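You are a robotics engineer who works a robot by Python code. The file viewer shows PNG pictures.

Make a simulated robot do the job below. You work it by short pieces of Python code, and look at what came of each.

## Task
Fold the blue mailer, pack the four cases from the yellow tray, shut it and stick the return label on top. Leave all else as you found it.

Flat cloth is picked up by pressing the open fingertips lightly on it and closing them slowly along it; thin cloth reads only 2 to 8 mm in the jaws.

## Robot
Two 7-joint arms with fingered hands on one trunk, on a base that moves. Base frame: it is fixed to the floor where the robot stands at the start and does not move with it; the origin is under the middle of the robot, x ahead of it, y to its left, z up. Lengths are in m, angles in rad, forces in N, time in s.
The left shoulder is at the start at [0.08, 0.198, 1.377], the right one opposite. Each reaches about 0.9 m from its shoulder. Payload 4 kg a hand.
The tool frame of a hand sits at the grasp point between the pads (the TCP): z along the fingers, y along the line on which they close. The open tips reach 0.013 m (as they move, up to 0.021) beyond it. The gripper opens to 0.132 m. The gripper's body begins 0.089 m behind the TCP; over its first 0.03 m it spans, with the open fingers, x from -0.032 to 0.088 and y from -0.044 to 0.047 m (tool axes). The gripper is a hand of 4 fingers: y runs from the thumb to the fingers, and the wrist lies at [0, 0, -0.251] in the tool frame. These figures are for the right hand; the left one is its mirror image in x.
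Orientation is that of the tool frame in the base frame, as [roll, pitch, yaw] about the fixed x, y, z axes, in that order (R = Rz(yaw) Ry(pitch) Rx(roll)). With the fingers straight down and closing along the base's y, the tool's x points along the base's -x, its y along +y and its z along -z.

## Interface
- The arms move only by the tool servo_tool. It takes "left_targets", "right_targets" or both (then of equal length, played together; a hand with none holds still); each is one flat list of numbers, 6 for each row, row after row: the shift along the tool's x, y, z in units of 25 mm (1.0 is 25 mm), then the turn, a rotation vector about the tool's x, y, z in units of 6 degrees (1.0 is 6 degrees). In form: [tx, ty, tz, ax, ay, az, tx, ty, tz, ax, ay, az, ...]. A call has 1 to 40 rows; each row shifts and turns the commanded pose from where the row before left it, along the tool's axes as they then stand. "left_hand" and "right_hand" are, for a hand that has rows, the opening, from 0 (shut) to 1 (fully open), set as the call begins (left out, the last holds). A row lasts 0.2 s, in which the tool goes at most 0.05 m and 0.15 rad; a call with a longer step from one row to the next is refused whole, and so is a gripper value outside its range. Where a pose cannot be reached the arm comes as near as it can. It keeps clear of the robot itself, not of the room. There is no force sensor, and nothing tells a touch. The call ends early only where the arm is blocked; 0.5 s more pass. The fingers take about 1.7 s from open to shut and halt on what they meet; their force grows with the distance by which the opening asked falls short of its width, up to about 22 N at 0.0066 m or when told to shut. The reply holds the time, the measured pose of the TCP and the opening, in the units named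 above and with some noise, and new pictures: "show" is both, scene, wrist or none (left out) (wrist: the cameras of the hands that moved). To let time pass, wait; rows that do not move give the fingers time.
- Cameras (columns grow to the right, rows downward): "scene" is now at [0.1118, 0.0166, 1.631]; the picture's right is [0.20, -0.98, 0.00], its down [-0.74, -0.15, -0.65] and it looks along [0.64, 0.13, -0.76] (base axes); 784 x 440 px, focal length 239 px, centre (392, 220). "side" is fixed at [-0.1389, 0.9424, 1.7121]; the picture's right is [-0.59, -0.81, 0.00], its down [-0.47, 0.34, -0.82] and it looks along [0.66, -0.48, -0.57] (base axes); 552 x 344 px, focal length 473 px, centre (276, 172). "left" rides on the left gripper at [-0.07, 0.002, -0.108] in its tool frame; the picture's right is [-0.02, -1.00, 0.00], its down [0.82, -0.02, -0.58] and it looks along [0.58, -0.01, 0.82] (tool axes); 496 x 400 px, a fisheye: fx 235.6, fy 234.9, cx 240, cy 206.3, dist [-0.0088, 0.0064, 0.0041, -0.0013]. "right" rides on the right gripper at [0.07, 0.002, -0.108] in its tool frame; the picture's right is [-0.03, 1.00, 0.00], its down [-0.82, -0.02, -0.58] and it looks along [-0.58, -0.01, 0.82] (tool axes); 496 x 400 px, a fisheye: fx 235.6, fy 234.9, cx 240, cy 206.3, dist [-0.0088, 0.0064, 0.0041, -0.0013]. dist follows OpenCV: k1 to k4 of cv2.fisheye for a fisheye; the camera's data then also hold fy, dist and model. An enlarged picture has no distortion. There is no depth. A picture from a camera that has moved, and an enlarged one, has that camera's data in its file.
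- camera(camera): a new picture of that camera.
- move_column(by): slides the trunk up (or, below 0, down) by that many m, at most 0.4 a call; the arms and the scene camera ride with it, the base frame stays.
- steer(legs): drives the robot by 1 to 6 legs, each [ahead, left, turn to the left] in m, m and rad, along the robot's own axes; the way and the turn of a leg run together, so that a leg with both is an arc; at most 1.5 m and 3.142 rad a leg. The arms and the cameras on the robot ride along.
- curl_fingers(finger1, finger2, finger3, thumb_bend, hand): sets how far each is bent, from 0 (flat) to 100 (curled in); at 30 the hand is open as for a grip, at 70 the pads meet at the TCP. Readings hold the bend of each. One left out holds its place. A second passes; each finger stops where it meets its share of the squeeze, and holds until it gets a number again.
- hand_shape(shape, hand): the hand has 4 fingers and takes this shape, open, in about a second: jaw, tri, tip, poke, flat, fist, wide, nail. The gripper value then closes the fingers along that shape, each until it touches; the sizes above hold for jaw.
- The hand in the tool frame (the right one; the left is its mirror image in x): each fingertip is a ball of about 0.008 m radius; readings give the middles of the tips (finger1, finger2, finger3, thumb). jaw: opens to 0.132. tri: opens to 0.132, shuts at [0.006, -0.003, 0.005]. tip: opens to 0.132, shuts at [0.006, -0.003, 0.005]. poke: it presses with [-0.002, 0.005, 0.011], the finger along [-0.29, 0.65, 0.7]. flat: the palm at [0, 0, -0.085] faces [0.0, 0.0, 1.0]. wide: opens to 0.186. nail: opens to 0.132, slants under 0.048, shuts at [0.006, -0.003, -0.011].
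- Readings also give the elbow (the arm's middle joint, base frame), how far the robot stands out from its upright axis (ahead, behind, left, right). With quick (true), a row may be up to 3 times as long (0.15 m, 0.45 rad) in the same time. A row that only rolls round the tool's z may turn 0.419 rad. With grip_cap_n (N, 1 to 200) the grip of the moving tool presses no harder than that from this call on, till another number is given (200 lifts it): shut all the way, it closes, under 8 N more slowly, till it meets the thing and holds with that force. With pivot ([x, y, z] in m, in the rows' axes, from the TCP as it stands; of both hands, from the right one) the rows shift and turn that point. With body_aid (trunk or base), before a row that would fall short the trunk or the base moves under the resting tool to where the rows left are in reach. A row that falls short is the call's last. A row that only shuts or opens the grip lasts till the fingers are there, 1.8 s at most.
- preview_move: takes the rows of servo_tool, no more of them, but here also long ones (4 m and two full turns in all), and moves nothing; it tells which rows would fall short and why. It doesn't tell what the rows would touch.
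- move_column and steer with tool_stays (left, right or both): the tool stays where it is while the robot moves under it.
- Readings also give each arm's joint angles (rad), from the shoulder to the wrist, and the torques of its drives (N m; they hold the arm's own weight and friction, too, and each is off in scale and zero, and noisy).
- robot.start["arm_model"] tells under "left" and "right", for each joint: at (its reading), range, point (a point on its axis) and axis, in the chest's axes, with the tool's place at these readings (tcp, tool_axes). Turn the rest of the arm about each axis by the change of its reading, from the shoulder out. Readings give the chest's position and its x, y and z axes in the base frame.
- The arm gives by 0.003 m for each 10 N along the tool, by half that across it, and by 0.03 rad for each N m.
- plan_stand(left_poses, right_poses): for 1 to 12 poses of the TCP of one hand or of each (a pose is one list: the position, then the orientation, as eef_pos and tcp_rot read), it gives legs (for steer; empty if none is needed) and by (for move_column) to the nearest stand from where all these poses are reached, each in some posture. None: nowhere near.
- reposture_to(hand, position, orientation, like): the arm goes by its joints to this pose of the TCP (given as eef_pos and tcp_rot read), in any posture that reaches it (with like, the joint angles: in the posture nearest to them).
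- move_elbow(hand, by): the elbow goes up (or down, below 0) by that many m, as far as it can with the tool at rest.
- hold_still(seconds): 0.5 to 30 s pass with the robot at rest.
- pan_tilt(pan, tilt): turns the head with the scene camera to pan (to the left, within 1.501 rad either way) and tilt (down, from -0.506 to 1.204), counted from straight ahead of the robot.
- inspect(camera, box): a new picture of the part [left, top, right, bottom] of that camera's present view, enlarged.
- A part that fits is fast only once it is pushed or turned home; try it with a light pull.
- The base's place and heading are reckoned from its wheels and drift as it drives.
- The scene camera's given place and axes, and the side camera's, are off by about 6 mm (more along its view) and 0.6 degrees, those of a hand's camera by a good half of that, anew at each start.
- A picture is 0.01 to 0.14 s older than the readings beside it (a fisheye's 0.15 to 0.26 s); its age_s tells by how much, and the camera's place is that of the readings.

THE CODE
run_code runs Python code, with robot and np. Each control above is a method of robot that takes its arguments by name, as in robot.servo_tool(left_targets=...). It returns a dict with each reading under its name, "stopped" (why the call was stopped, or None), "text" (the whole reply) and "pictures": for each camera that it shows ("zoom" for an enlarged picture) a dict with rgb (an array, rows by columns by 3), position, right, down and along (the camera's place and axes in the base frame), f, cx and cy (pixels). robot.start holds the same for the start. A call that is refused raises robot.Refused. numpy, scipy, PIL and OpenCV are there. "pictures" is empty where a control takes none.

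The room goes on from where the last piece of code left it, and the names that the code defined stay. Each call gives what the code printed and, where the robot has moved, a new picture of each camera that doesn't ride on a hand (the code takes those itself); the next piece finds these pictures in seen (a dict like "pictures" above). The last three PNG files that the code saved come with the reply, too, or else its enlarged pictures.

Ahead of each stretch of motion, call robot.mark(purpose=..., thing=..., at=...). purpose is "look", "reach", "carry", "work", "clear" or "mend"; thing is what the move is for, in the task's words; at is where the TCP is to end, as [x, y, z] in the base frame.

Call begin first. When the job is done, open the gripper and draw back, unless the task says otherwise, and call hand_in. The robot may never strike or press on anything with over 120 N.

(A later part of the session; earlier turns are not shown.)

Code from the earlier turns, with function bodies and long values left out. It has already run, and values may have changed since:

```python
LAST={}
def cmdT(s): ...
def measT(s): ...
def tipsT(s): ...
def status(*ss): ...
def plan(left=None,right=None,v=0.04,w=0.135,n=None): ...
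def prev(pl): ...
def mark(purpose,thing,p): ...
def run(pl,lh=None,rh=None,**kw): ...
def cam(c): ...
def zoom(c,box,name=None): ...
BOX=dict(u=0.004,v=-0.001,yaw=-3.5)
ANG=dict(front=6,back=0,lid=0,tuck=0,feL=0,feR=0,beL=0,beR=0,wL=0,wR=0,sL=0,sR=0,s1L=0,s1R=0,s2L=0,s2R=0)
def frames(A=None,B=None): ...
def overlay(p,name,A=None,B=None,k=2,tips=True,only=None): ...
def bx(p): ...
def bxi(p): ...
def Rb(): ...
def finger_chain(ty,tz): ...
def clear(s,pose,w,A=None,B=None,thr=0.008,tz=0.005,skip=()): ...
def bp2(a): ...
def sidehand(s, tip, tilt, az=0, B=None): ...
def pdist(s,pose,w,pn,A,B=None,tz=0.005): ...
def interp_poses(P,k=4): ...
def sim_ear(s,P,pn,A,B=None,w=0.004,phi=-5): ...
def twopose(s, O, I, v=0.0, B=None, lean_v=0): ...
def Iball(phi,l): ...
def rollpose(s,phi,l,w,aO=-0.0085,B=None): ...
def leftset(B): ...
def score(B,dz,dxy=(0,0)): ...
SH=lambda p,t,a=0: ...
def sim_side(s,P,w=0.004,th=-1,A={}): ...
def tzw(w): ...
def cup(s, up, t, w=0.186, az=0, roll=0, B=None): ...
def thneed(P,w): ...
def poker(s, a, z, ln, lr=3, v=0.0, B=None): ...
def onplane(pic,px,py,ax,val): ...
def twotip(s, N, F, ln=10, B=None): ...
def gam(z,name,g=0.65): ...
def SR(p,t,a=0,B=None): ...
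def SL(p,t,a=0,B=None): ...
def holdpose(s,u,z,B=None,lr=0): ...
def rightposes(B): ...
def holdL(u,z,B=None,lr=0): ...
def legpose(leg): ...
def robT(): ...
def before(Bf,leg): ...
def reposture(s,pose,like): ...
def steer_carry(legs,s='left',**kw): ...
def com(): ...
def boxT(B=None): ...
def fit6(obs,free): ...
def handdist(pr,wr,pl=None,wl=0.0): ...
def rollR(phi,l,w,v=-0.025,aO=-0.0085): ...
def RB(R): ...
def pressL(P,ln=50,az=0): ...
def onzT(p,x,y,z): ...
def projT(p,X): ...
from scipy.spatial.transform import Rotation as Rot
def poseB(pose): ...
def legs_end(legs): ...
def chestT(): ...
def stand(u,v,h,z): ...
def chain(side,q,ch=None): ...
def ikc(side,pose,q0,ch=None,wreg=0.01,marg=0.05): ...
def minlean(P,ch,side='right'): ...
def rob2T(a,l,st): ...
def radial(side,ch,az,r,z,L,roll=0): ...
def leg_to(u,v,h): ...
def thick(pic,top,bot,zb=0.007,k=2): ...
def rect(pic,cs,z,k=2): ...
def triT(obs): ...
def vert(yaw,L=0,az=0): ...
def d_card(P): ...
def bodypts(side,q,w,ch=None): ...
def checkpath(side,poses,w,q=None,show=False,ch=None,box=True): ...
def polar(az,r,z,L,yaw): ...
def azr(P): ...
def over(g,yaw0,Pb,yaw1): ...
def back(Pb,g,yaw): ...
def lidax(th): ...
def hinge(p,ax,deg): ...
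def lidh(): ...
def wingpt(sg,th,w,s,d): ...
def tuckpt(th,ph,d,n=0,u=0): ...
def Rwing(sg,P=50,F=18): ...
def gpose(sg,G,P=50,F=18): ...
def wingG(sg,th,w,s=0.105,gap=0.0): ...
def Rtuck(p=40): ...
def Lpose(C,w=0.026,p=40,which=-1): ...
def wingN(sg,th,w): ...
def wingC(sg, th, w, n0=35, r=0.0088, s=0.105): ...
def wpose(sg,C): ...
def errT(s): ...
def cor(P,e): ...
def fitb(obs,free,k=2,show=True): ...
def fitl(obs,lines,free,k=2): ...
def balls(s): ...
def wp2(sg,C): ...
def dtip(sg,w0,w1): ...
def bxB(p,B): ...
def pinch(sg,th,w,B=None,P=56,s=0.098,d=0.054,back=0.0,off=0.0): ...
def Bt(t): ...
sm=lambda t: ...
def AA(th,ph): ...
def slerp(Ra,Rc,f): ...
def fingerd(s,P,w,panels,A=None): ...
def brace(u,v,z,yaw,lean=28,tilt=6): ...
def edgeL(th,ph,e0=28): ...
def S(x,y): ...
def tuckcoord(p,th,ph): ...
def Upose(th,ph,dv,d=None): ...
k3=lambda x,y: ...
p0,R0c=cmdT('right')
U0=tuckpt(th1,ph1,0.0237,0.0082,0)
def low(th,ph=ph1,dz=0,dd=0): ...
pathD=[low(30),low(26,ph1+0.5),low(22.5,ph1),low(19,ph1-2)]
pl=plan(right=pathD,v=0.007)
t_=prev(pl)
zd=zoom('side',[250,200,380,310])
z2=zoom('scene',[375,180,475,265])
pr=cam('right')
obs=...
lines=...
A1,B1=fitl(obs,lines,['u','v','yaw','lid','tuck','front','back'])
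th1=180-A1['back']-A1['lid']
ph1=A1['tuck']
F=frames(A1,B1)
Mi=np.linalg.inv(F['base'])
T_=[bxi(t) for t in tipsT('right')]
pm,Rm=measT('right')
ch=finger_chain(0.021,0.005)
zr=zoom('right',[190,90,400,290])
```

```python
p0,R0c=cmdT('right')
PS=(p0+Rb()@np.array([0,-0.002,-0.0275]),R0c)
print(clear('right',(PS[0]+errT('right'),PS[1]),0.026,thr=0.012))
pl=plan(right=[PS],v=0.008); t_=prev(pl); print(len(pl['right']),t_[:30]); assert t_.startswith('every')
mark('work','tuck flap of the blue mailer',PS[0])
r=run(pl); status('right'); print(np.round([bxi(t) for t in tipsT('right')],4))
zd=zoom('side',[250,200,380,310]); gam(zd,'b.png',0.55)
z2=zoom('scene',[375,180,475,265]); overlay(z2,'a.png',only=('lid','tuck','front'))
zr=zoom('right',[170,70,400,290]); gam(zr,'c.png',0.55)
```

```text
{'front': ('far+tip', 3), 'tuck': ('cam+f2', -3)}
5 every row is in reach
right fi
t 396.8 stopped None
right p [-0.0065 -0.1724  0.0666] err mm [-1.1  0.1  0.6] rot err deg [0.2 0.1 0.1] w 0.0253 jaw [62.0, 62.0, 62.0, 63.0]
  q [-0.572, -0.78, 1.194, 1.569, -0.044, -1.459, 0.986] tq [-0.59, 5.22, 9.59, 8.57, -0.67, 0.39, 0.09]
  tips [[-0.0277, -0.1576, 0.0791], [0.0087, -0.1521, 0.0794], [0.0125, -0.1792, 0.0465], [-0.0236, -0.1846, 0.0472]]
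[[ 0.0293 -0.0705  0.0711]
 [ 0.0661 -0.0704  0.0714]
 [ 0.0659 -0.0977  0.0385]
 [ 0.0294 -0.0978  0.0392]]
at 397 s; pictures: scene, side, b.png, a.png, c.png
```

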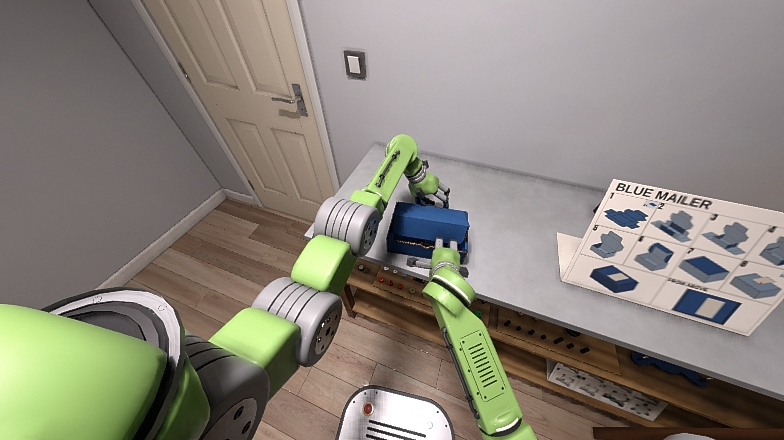

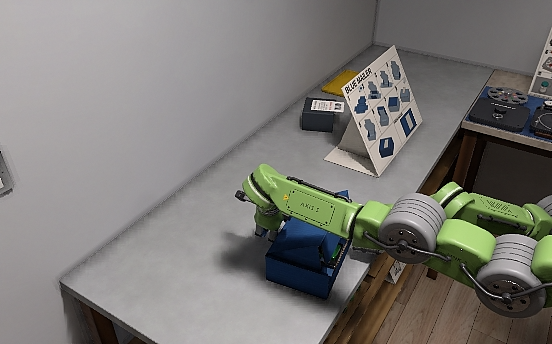

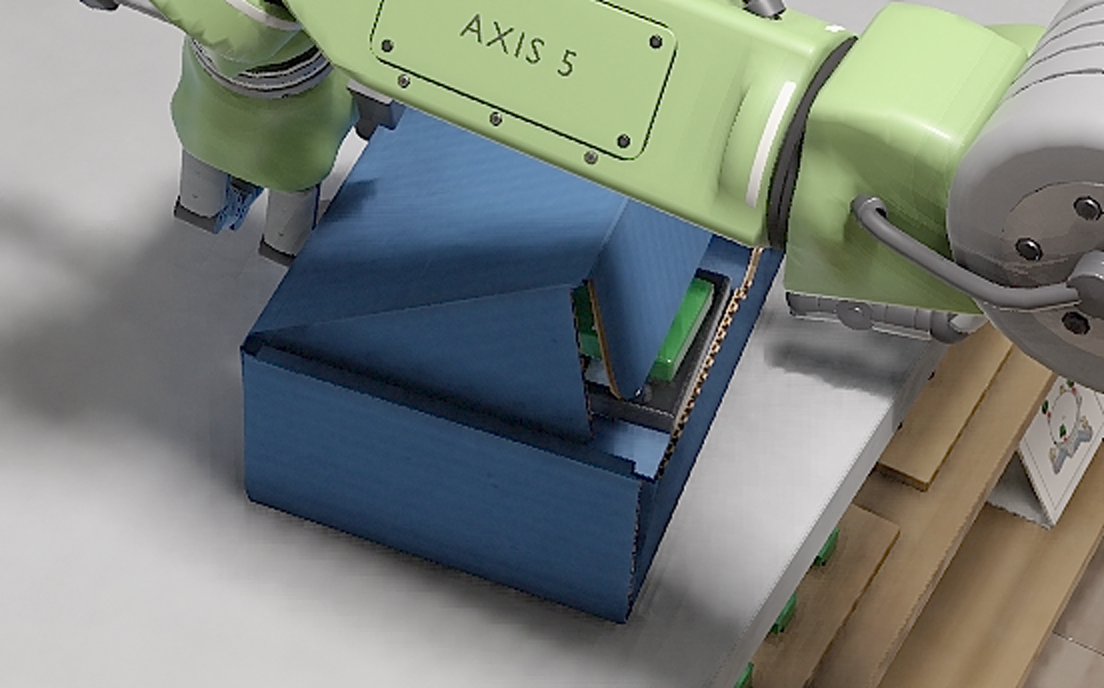

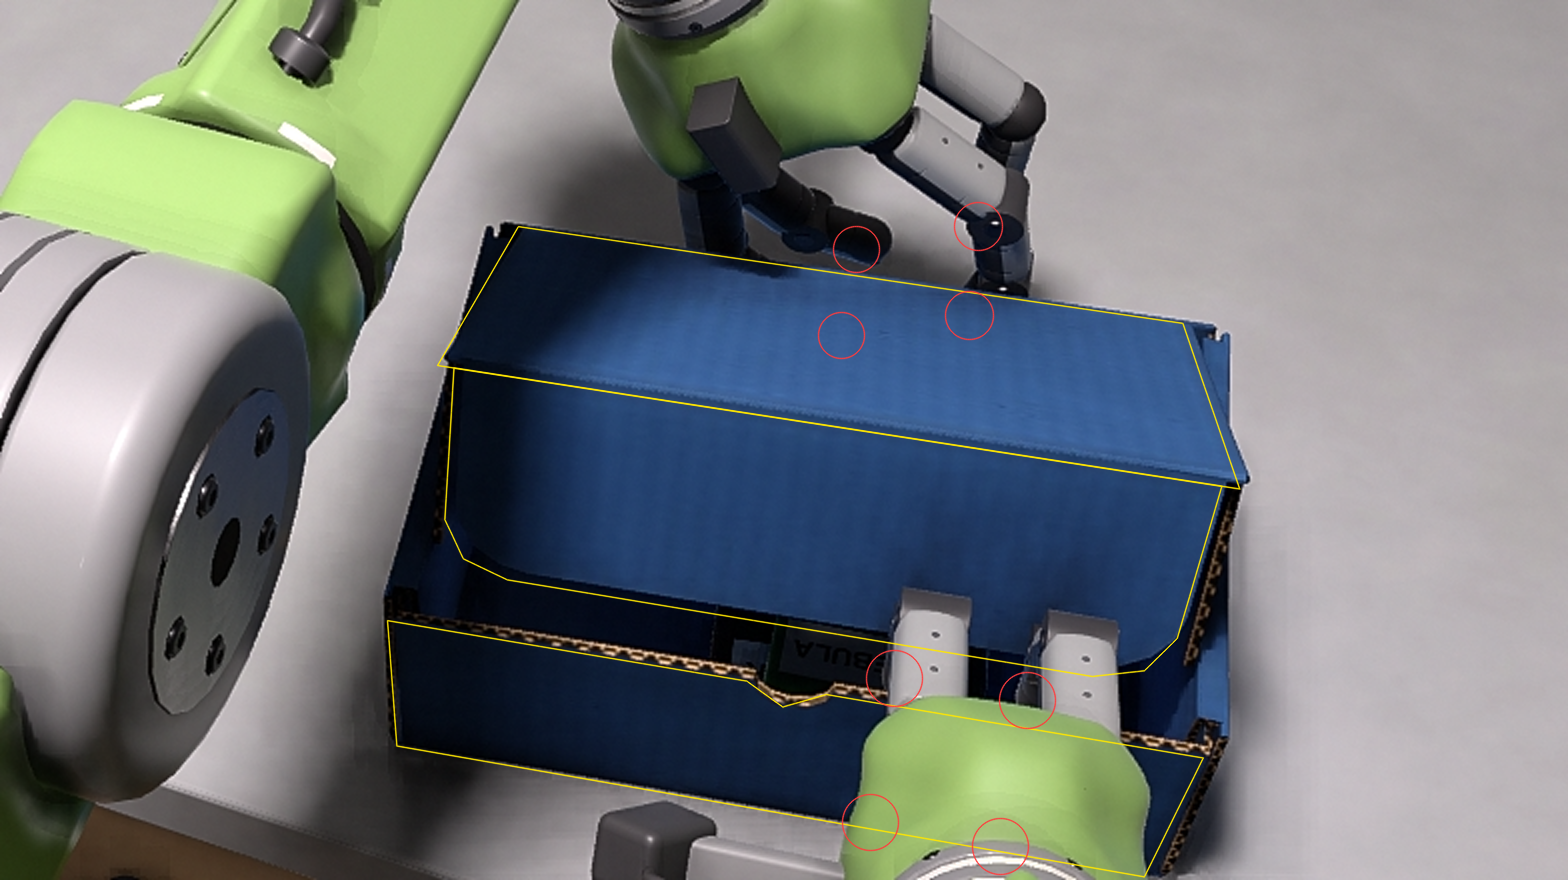

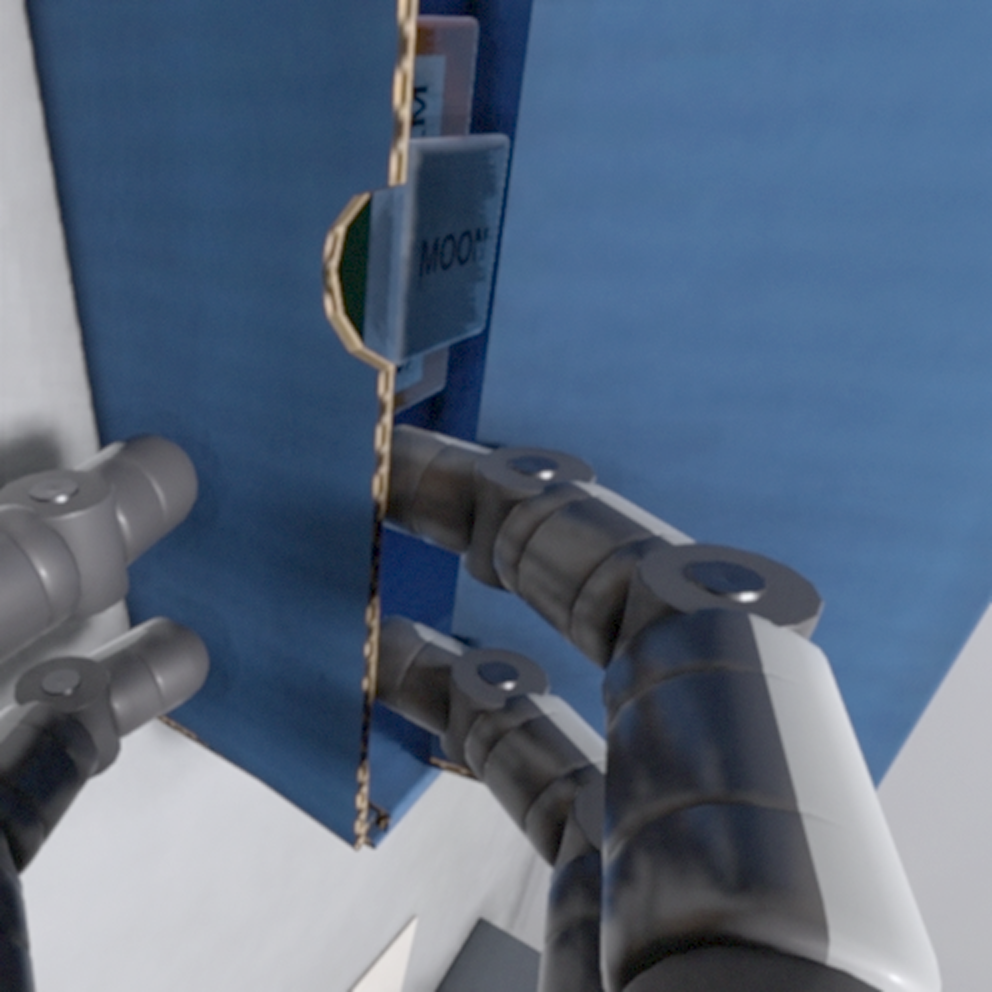

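```python
ANG.update(AA(29.8,108))
Rp=brace(0,0,0,-3,24,12)[1]
def lidpt(th,s,n,u):
    c,m=lidax(th); return lidh()+s*c-n*m+np.array([u,0,0])
farp=np.array([0.018,0.022,0.005])   # far+ tip of the left hand in its tool frame
print(np.round(np.array(LAST['left_fingertips']),4))
def pressL(th,s,n,u=-0.03,R=None):
    R=Rp if R is None else R
    return (bx(lidpt(th,s,n,u))-R@farp,R)
pL,RLc=cmdT('left'); b1=bxi(pL)
wps=[(bx(b1+[-0.003,0.008,0.02]),RLc),(bx(b1+[-0.01,0.004,0.07]),slerp(RLc,Rp,0.4)),pressL(30,0.06,0.04),pressL(30,0.115,0.024),pressL(30,0.124,0.0105),pressL(25,0.124,0.009),pressL(20.5,0.124,0.008)]
pl=plan(left=wps,v=0.02,w=0.1); t_=prev(pl); print(len(pl['left']),t_[:30])
q=LAST['left_joint angles']
for P in pl['left']:
    q,e,an=ikc('left',P,q,None,marg=0.0)
    print(np.round(bxi(P[0]),3),np.round(q,2),round(e*1000),clear('left',P,0.028,thr=0.02),handdist(cmdT('right'),0.026,P,0.028))
```

```text
[[-0.0181  0.0217  0.0046]
 [ 0.0181  0.0221  0.0047]
 [ 0.0179 -0.0231  0.0047]
 [-0.0192 -0.0218  0.0054]]
13 every row is in reach
left fin
[0.017 0.111 0.06 ] [-0.15  0.87  0.63  0.1   1.02 -1.68  2.12] 0 {'back': ('far+f0', 0), 'lid': ('far+f0', 0)} (140, 'cam+f2', 'far-f0')
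[0.014 0.114 0.078] [-0.14  0.89  0.65  0.08  1.03 -1.71  2.14] 0 {'back': ('far+f1', 5), 'lid': ('far+f1', 7)} (146, 'cam+f2', 'far-f1')
[0.012 0.113 0.097] [-0.15  0.87  0.73  0.07  1.02 -1.75  2.19] 0 {'back': ('far+tip', 8), 'lid': ('far+f2', 9)} (148, 'cam+f2', 'far-f1')
[0.009 0.111 0.116] [-0.15  0.86  0.8   0.05  1.02 -1.78  2.24] 0 {'back': ('far+tip', 19), 'lid': ('far+tip', 18)} (151, 'cam+f2', 'far-tip')
[0.004 0.099 0.129] [-0.15  0.76  0.95  0.04  1.02 -1.84  2.29] 0 {} (142, 'cam+f2', 'far-tip')
[-0.003  0.085  0.14 ] [-0.15  0.66  1.11  0.03  1.02 -1.89  2.34] 0 {} (132, 'cam+f2', 'far-tip')
[-0.009  0.071  0.151] [-0.15  0.58  1.24  0.03  1.03 -1.94  2.39] 0 {} (123, 'cam+f2', 'far-tip')
[-0.013  0.054  0.159] [-0.16  0.49  1.37  0.03  1.04 -1.98  2.43] 0 {} (113, 'cam+f1', 'far-tip')
[-0.013  0.036  0.164] [-0.16  0.39  1.49  0.04  1.05 -2.01  2.47] 0 {} (99, 'cam+f1', 'far-tip')
[-0.013  0.017  0.169] [-0.17  0.29  1.6   0.04  1.07 -2.04  2.5 ] 0 {'lid': ('far+tip', 16)} (86, 'cam+f1', 'far-tip')
[-0.013 -0.001  0.167] [-0.17  0.17  1.66  0.15  1.1  -2.1   2.55] 0 {'lid': ('far+tip', 6)} (70, 'cam+f1', 'far-tip')
[-0.013 -0.014  0.153] [-0.18  0.06  1.66  0.28  1.12 -2.13  2.58] 0 {'lid': ('far+f2', -8), 'tuck': ('far+f1', 5)} (53, 'cam+f1', 'far-tip')
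[-0.013 -0.019  0.144] [-0.18  0.02  1.66  0.32  1.11 -2.12  2.57] 0 {'lid': ('far+f1', -10), 'tuck': ('far+f1', -1)} (44, 'cam+f1', 'far-tip')
at 397 s; pictures: scene, side
```

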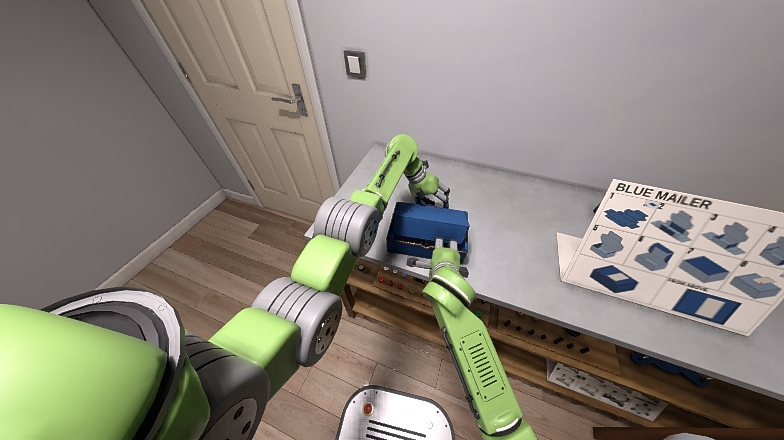

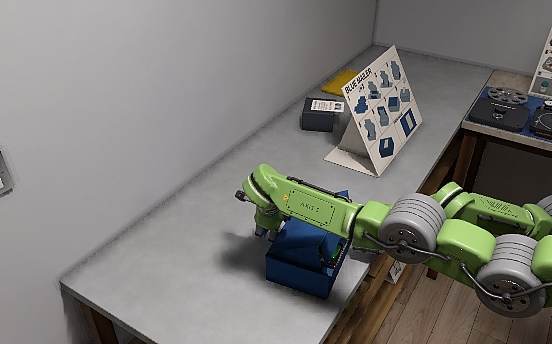

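```python
Rp=brace(0,0,0,-3,22,17)[1]
wps=[(bx(b1+[-0.002,0.008,0.012]),RLc),(bx(b1+[-0.01,0.003,0.07]),slerp(RLc,Rp,0.4)),pressL(30,0.06,0.036),pressL(30,0.112,0.024),pressL(30,0.121,0.0115),pressL(25,0.121,0.010),pressL(20.5,0.121,0.0085)]
plA=plan(left=wps[:5],v=0.024,w=0.1)
pl={'left':plA['left'][:-1]+[wps[4],pressL(27.5,0.121,0.0108),wps[5],pressL(22.5,0.121,0.009),wps[6]]}
t_=prev(pl); print(len(pl['left']),t_[:30]); assert t_.startswith('every')
for P in pl['left']: print(np.round(bxi(P[0]),3),clear('left',P,0.028,thr=0.012),handdist(cmdT('right'),0.026,P,0.028)[0])
mark('work','lid of the blue mailer',wps[-1][0])
r=run(pl); status()
ANG.update(AA(20.5,108))
zd=zoom('side',[250,200,380,310]); gam(zd,'b.png',0.55)
z2=zoom('scene',[375,180,475,265]); overlay(z2,'a.png',only=('lid','tuck','front'))
pr=cam('right'); overlay(pr,'c.png',only=('lid','tuck','front'),k=3)
```

```text
14 every row is in reach
left fin
[0.017 0.114 0.06 ] {'back': ('far+f0', 3), 'lid': ('far+f0', 3)} 143
[0.014 0.113 0.082] {'back': ('far+f1', 5), 'lid': ('far+f1', 6)} 145
[0.011 0.111 0.105] {'back': ('far+tip', 10), 'lid': ('far+tip', 10)} 148
[0.006 0.104 0.124] {} 146
[-0.001  0.087  0.136] {} 132
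[-0.009  0.069  0.148] {} 120
[-0.013  0.05   0.158] {} 108
[-0.013  0.028  0.164] {} 93
[-0.013  0.006  0.169] {'lid': ('far+tip', 11)} 77
[-0.013 -0.005  0.164] {'lid': ('far+tip', 1)} 65
[-0.013 -0.008  0.159] {'lid': ('far+tip', -5), 'tuck': ('far+f1', 10)} 60
[-0.013 -0.012  0.154] {'lid': ('far+f2', -8), 'tuck': ('far+f1', 6)} 55
[-0.013 -0.014  0.148] {'lid': ('far+f1', -9), 'tuck': ('far+f1', 1)} 49
[-0.013 -0.016  0.144] {'lid': ('far+f1', -10), 'tuck': ('far+f1', -2)} 46
t 400.1 stopped None
left p [-0.0789 -0.1087  0.1563] err mm [-1.9  1.5  4.5] rot err deg [ 0.4  0.2 -0.1] w 0.0283 wide [62.0, 65.0, 61.0, 61.0]
  q [-0.208, -0.077, 1.573, 0.599, 1.044, -2.119, 2.609] tq [-0.61, 4.24, 7.57, 3.5, 0.71, -0.32, -0.03]
  tips [[-0.1011, -0.092, 0.1492], [-0.0915, -0.1261, 0.1424], [-0.0525, -0.1221, 0.1557], [-0.0608, -0.0871, 0.165]]
right p [-0.0053 -0.173   0.0643] err mm [ 0.1 -0.5 -1.7] rot err deg [ 0.1 -0.1  0.1] w 0.0241 jaw [65.0, 63.0, 62.0, 63.0]
  q [-0.572, -0.817, 1.248, 1.513, -0.061, -1.424, 0.988] tq [-0.98, 8.76, 13.32, 10.82, -0.8, 1.38, 0.11]
  tips [[-0.0255, -0.1617, 0.073], [0.0105, -0.1545, 0.0751], [0.0139, -0.1798, 0.0443], [-0.0222, -0.1853, 0.0449]]
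at 400 s; pictures: scene, side, b.png, a.png, c.png
```

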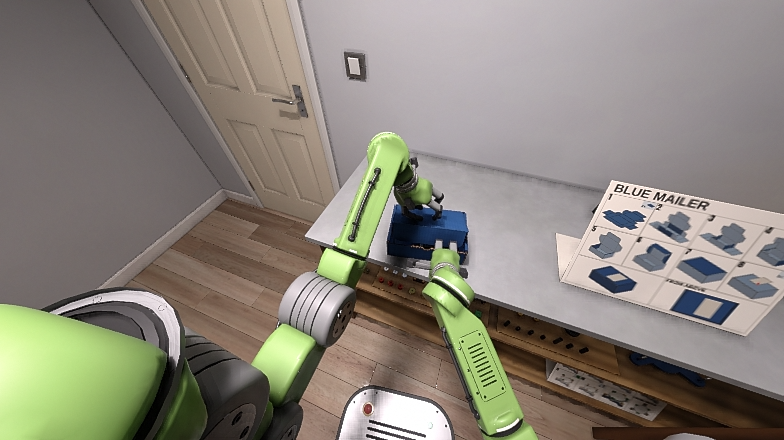

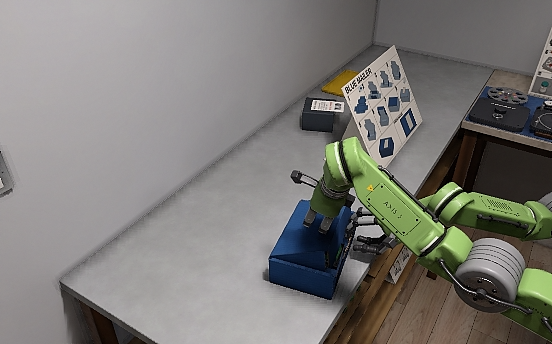

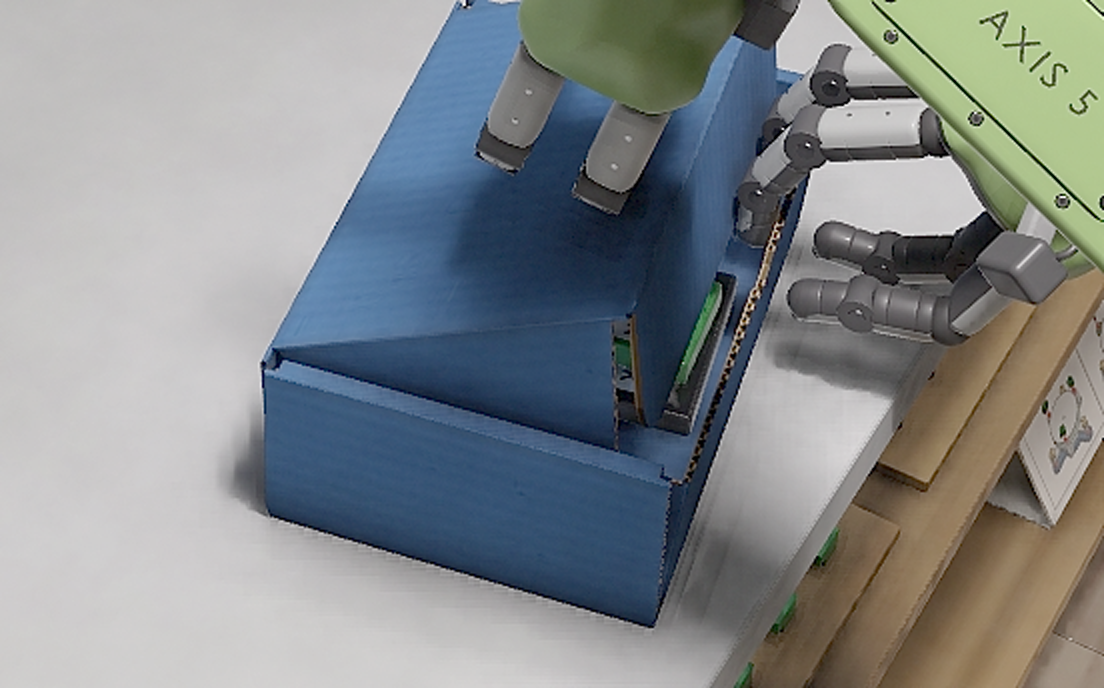

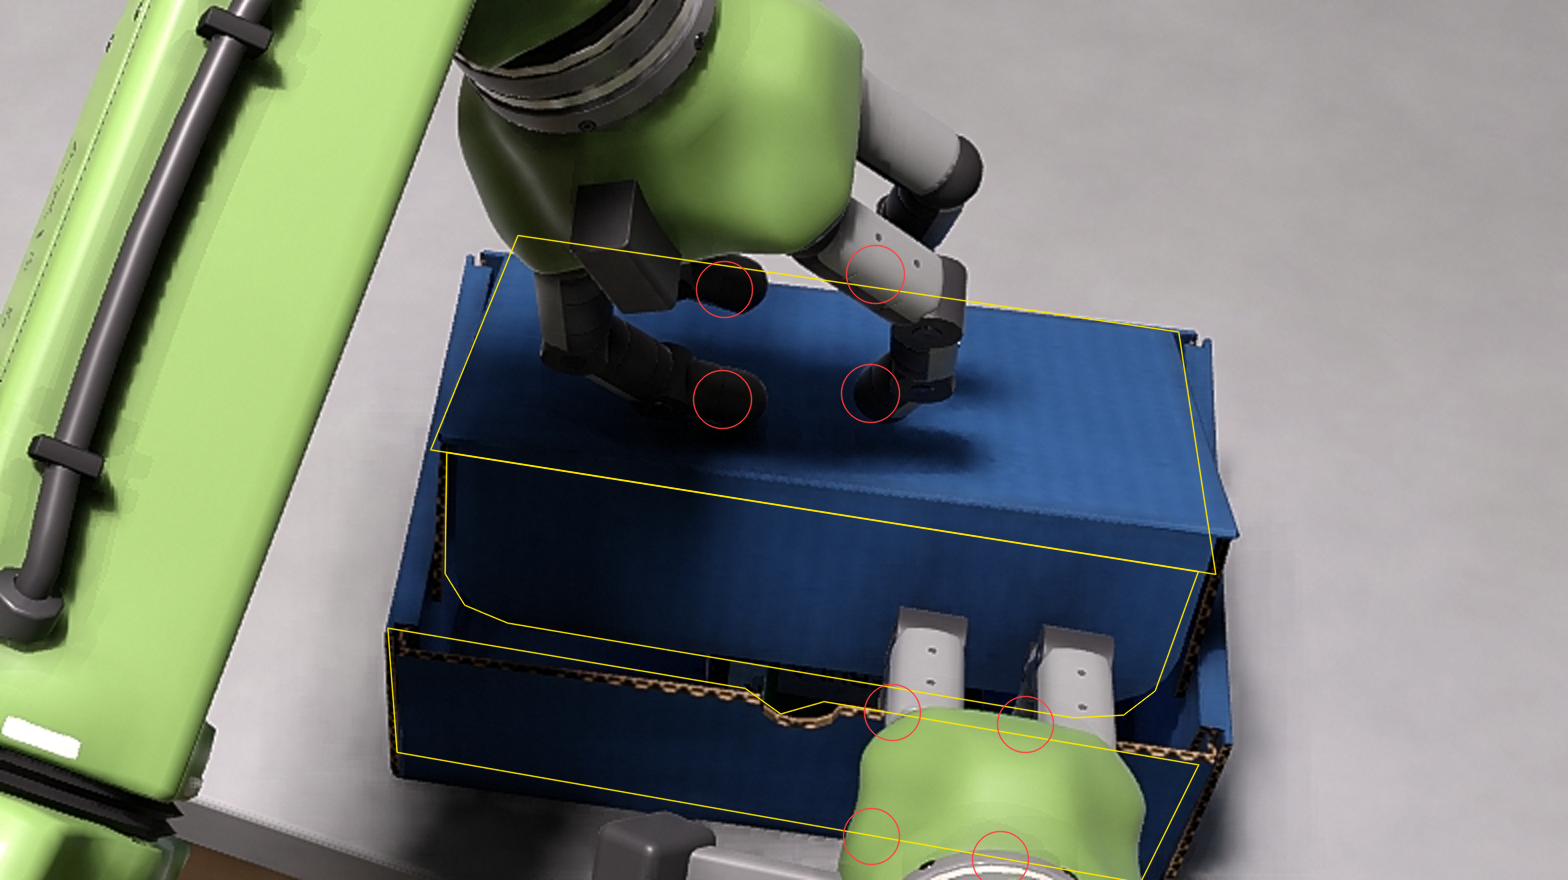

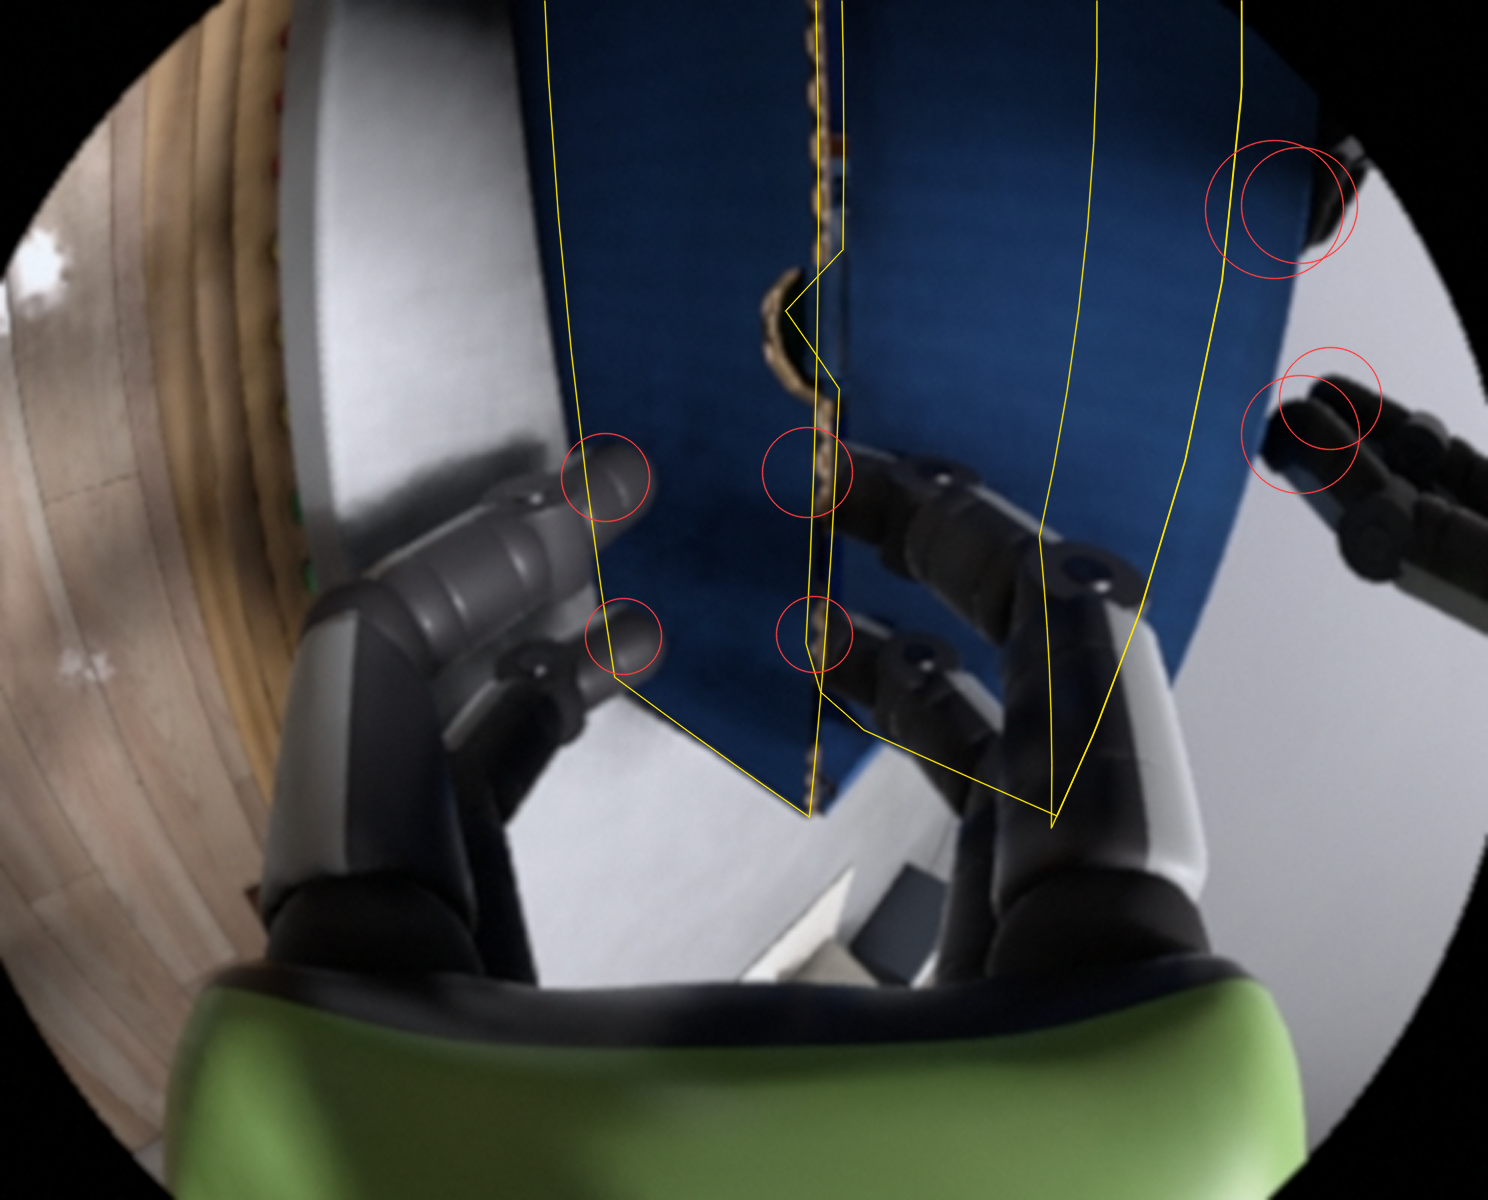

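```python
za=zoom('side',[325,212,365,262]); gam(za,'a.png',0.5)
zb=zoom('right',[230,110,380,280]); gam(zb,'b.png',0.45)
ANG.update(AA(24,108))
obs=[(z2,*S(439,438),'lid',-0.1055,0.297),(z2,*S(1238,535),'lid',0.1055,0.297),(z2,*S(400,650),'front',-0.113,-0.1505),(z2,*S(482,252),'back',-0.113,0.151),(z2,*S(1196,332),'back',0.113,0.151),(z2,*S(1218,757),'front',0.113,-0.1505)]
lines=[(z2,[S(720,657),S(860,673),S(990,690)],'tuck',(-0.08,0.367),(0.08,0.367),0),(z2,[S(450,783),S(800,826)],'front',(-0.1,-0.075),(0.1,-0.075),0),
       (pr,[k3(845,100),k3(848,250),k3(845,400)],'tuck',(-0.02,0.367),(0.05,0.367),0),(pr,[k3(1305,250),k3(1220,560)],'lid',(-0.02,0.297),(0.05,0.297),0.0),(pr,[k3(815,60),k3(823,420)],'front',(-0.04,-0.1505),(0.04,-0.1505),0)]
A1,B1=fitl(obs,lines,['u','v','yaw','lid','tuck','front','back'])
th1=180-A1['back']-A1['lid']; ph1=A1['tuck']; print(th1)
F=frames(A1,B1); Mi=np.linalg.inv(F['base'])
print('tip',(Mi@F['tuck']@[0,0.367,0,1])[:3],'wall top',(Mi@F['front']@[0,-0.1505,0,1])[:3],'crease',(Mi@F['lid']@[0,0.297,0,1])[:3])
BOX.update(B1); ANG.update(A1)
T_=[bxi(t) for t in tipsT('right')]; print([np.round(tuckcoord(t,th1,A1['tuck']),4) for t in T_]); print(np.round(T_,4))
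print(np.round([bxi(t) for t in tipsT('left')],4))
```

```text
{'u': -0.0675, 'v': -0.0961, 'yaw': 11.228, 'lid': 65.8632, 'tuck': 107.1098, 'front': 84.4951, 'back': 88.8585} res mm [ 0.2  0.3  0.5 -0.  -0.2  0.6 -0.   0.  -0.4 -0.1 -0.3  0.2  0.1 -0.5 -0.3  0.6 -0.6  1.   0.1  0.2  0.2 -1.1  1.   0.1]
25.278355327698094
tip [ 0.     -0.0655  0.069 ] wall top [-0.     -0.0822  0.0752] crease [-0.     -0.0555  0.1383]
[array([0.075 , 0.0065]), array([0.073 , 0.0067]), array([0.1071, 0.0275]), array([0.1062, 0.026 ])]
[[ 0.0284 -0.0726  0.065 ]
 [ 0.0651 -0.0725  0.0671]
 [ 0.0635 -0.098   0.0363]
 [ 0.027  -0.0963  0.0369]]
[[-0.0322  0.0105  0.1412]
 [-0.0294 -0.0247  0.1344]
 [ 0.0096 -0.0284  0.1477]
 [ 0.0083  0.0076  0.157 ]]
at 400 s; pictures: a.png, b.png
```

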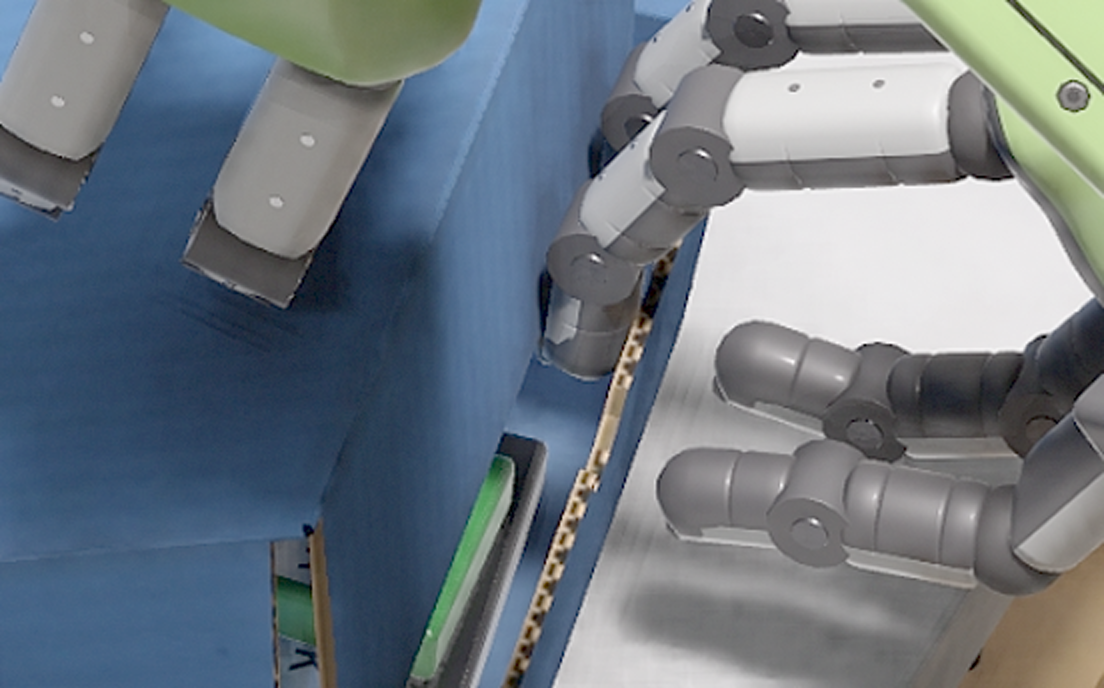

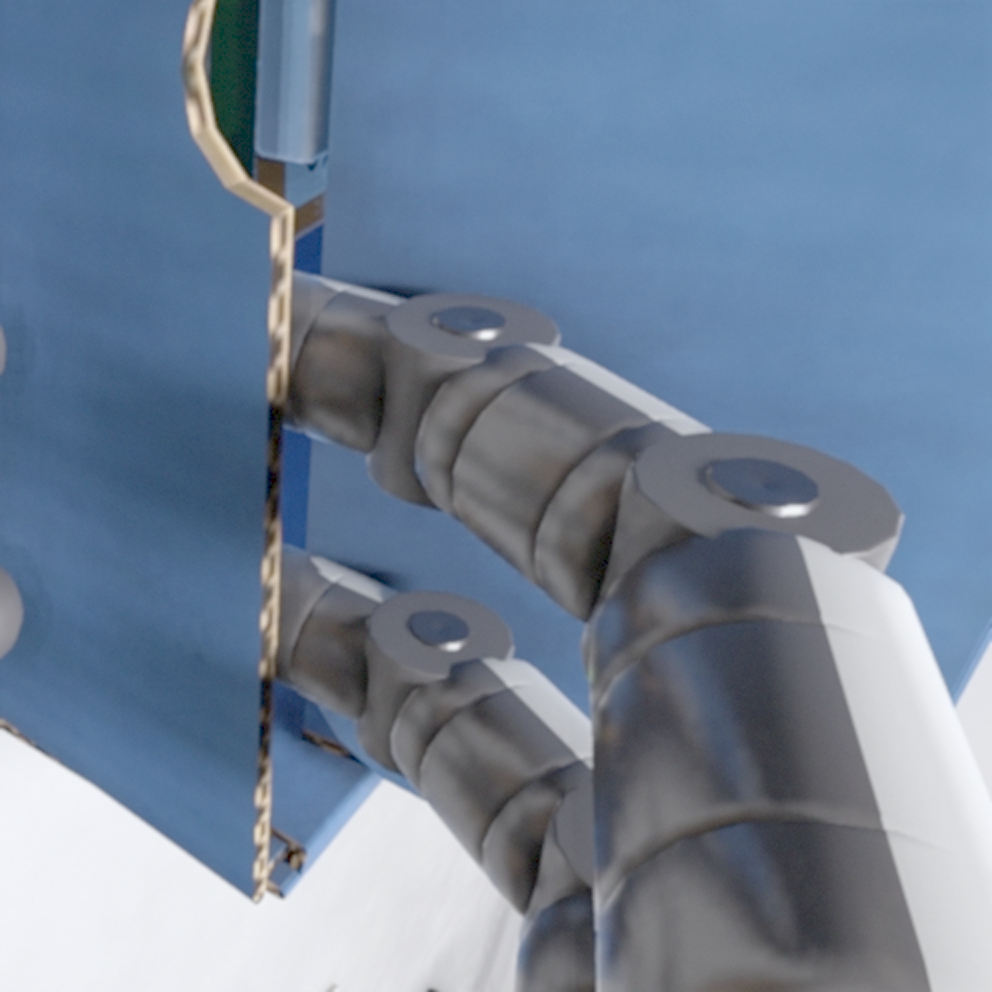

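```python
p0,R0c=cmdT('right'); Uc=p0+R0c@np.array([0,0.021,0.005])
print(np.round(bxi(Uc),4))
def pitched(dp,dz=0,dv=0):
    R=Rot.from_rotvec(-np.radians(dp)*R0c@np.array([-1.,0,0])*np.sign((R0c@np.array([-1.,0,0]))[0])).as_matrix()@R0c
    return (Uc+Rb()@np.array([0,dv,dz])-R@np.array([0,0.021,0.005]),R)
PP=pitched(14,-0.001,0.001); print(np.round(Rb().T@PP[1][:,2],3))
print(clear('right',PP,0.026,AA(25,107),thr=0.012),clear('right',PP,0.026,AA(21,115),thr=0.012),handdist(PP,0.026,None,0.028))
pl=plan(right=[pitched(5,-0.001,0.0005),pitched(10,-0.001,0.001),PP],v=0.008,w=0.07); t_=prev(pl); print(len(pl['right']),t_[:30]); assert t_.startswith('every')
mark('mend','tuck flap of the blue mailer',PP[0])
r=run(pl); status(); print(np.round([bxi(t) for t in tipsT('right')],4))
zd=zoom('side',[250,200,380,310]); gam(zd,'b.png',0.55)
z2=zoom('scene',[375,180,475,265]); overlay(z2,'a.png',AA(21,112),only=('lid','tuck','front'))
zb=zoom('right',[200,90,400,290]); gam(zb,'c.png',0.45)
```

```text
[ 0.0469 -0.0698  0.0709]
[ 0.031  0.587 -0.809]
{'front': ('far+tip', 4), 'tuck': ('cam+f2', -9)} {'front': ('far+tip', 4), 'lid': ('cam+f1', 6), 'tuck': ('cam+f2', -5)} (34, 'cam+f1', 'far-tip')
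5 every row is in reach
right fi
t 401.6 stopped None
left p [-0.0764 -0.1108  0.1546] err mm [ 0.6 -0.5  2.8] rot err deg [0.4 0.1 0. ] w 0.0286 wide [62.0, 59.0, 61.0, 61.0]
  q [-0.211, -0.08, 1.573, 0.6, 1.042, -2.115, 2.609] tq [0.33, 4.82, 8.71, 4.73, -0.03, -0.3, -0.17]
  tips [[-0.0986, -0.0941, 0.1475], [-0.0936, -0.1281, 0.135], [-0.05, -0.1241, 0.1541], [-0.0584, -0.0891, 0.1633]]
right p [-0.0058 -0.1755  0.0701] err mm [-0.6 -1.4  0.5] rot err deg [ 0.6 -0.1  0.5] w 0.0261 jaw [60.0, 59.0, 62.0, 63.0]
  q [-0.497, -0.726, 1.415, 1.342, 0.251, -1.758, 0.99] tq [0.52, 8.71, 12.52, 9.23, -0.67, 0.62, 0.11]
  tips [[-0.0273, -0.1548, 0.0796], [0.0075, -0.1479, 0.0803], [0.014, -0.1865, 0.0529], [-0.0215, -0.1914, 0.0523]]
[[ 0.028  -0.0654  0.0716]
 [ 0.0635 -0.0654  0.0723]
 [ 0.0623 -0.1046  0.0449]
 [ 0.0265 -0.1024  0.0443]]
at 402 s; pictures: scene, side, b.png, a.png, c.png
```

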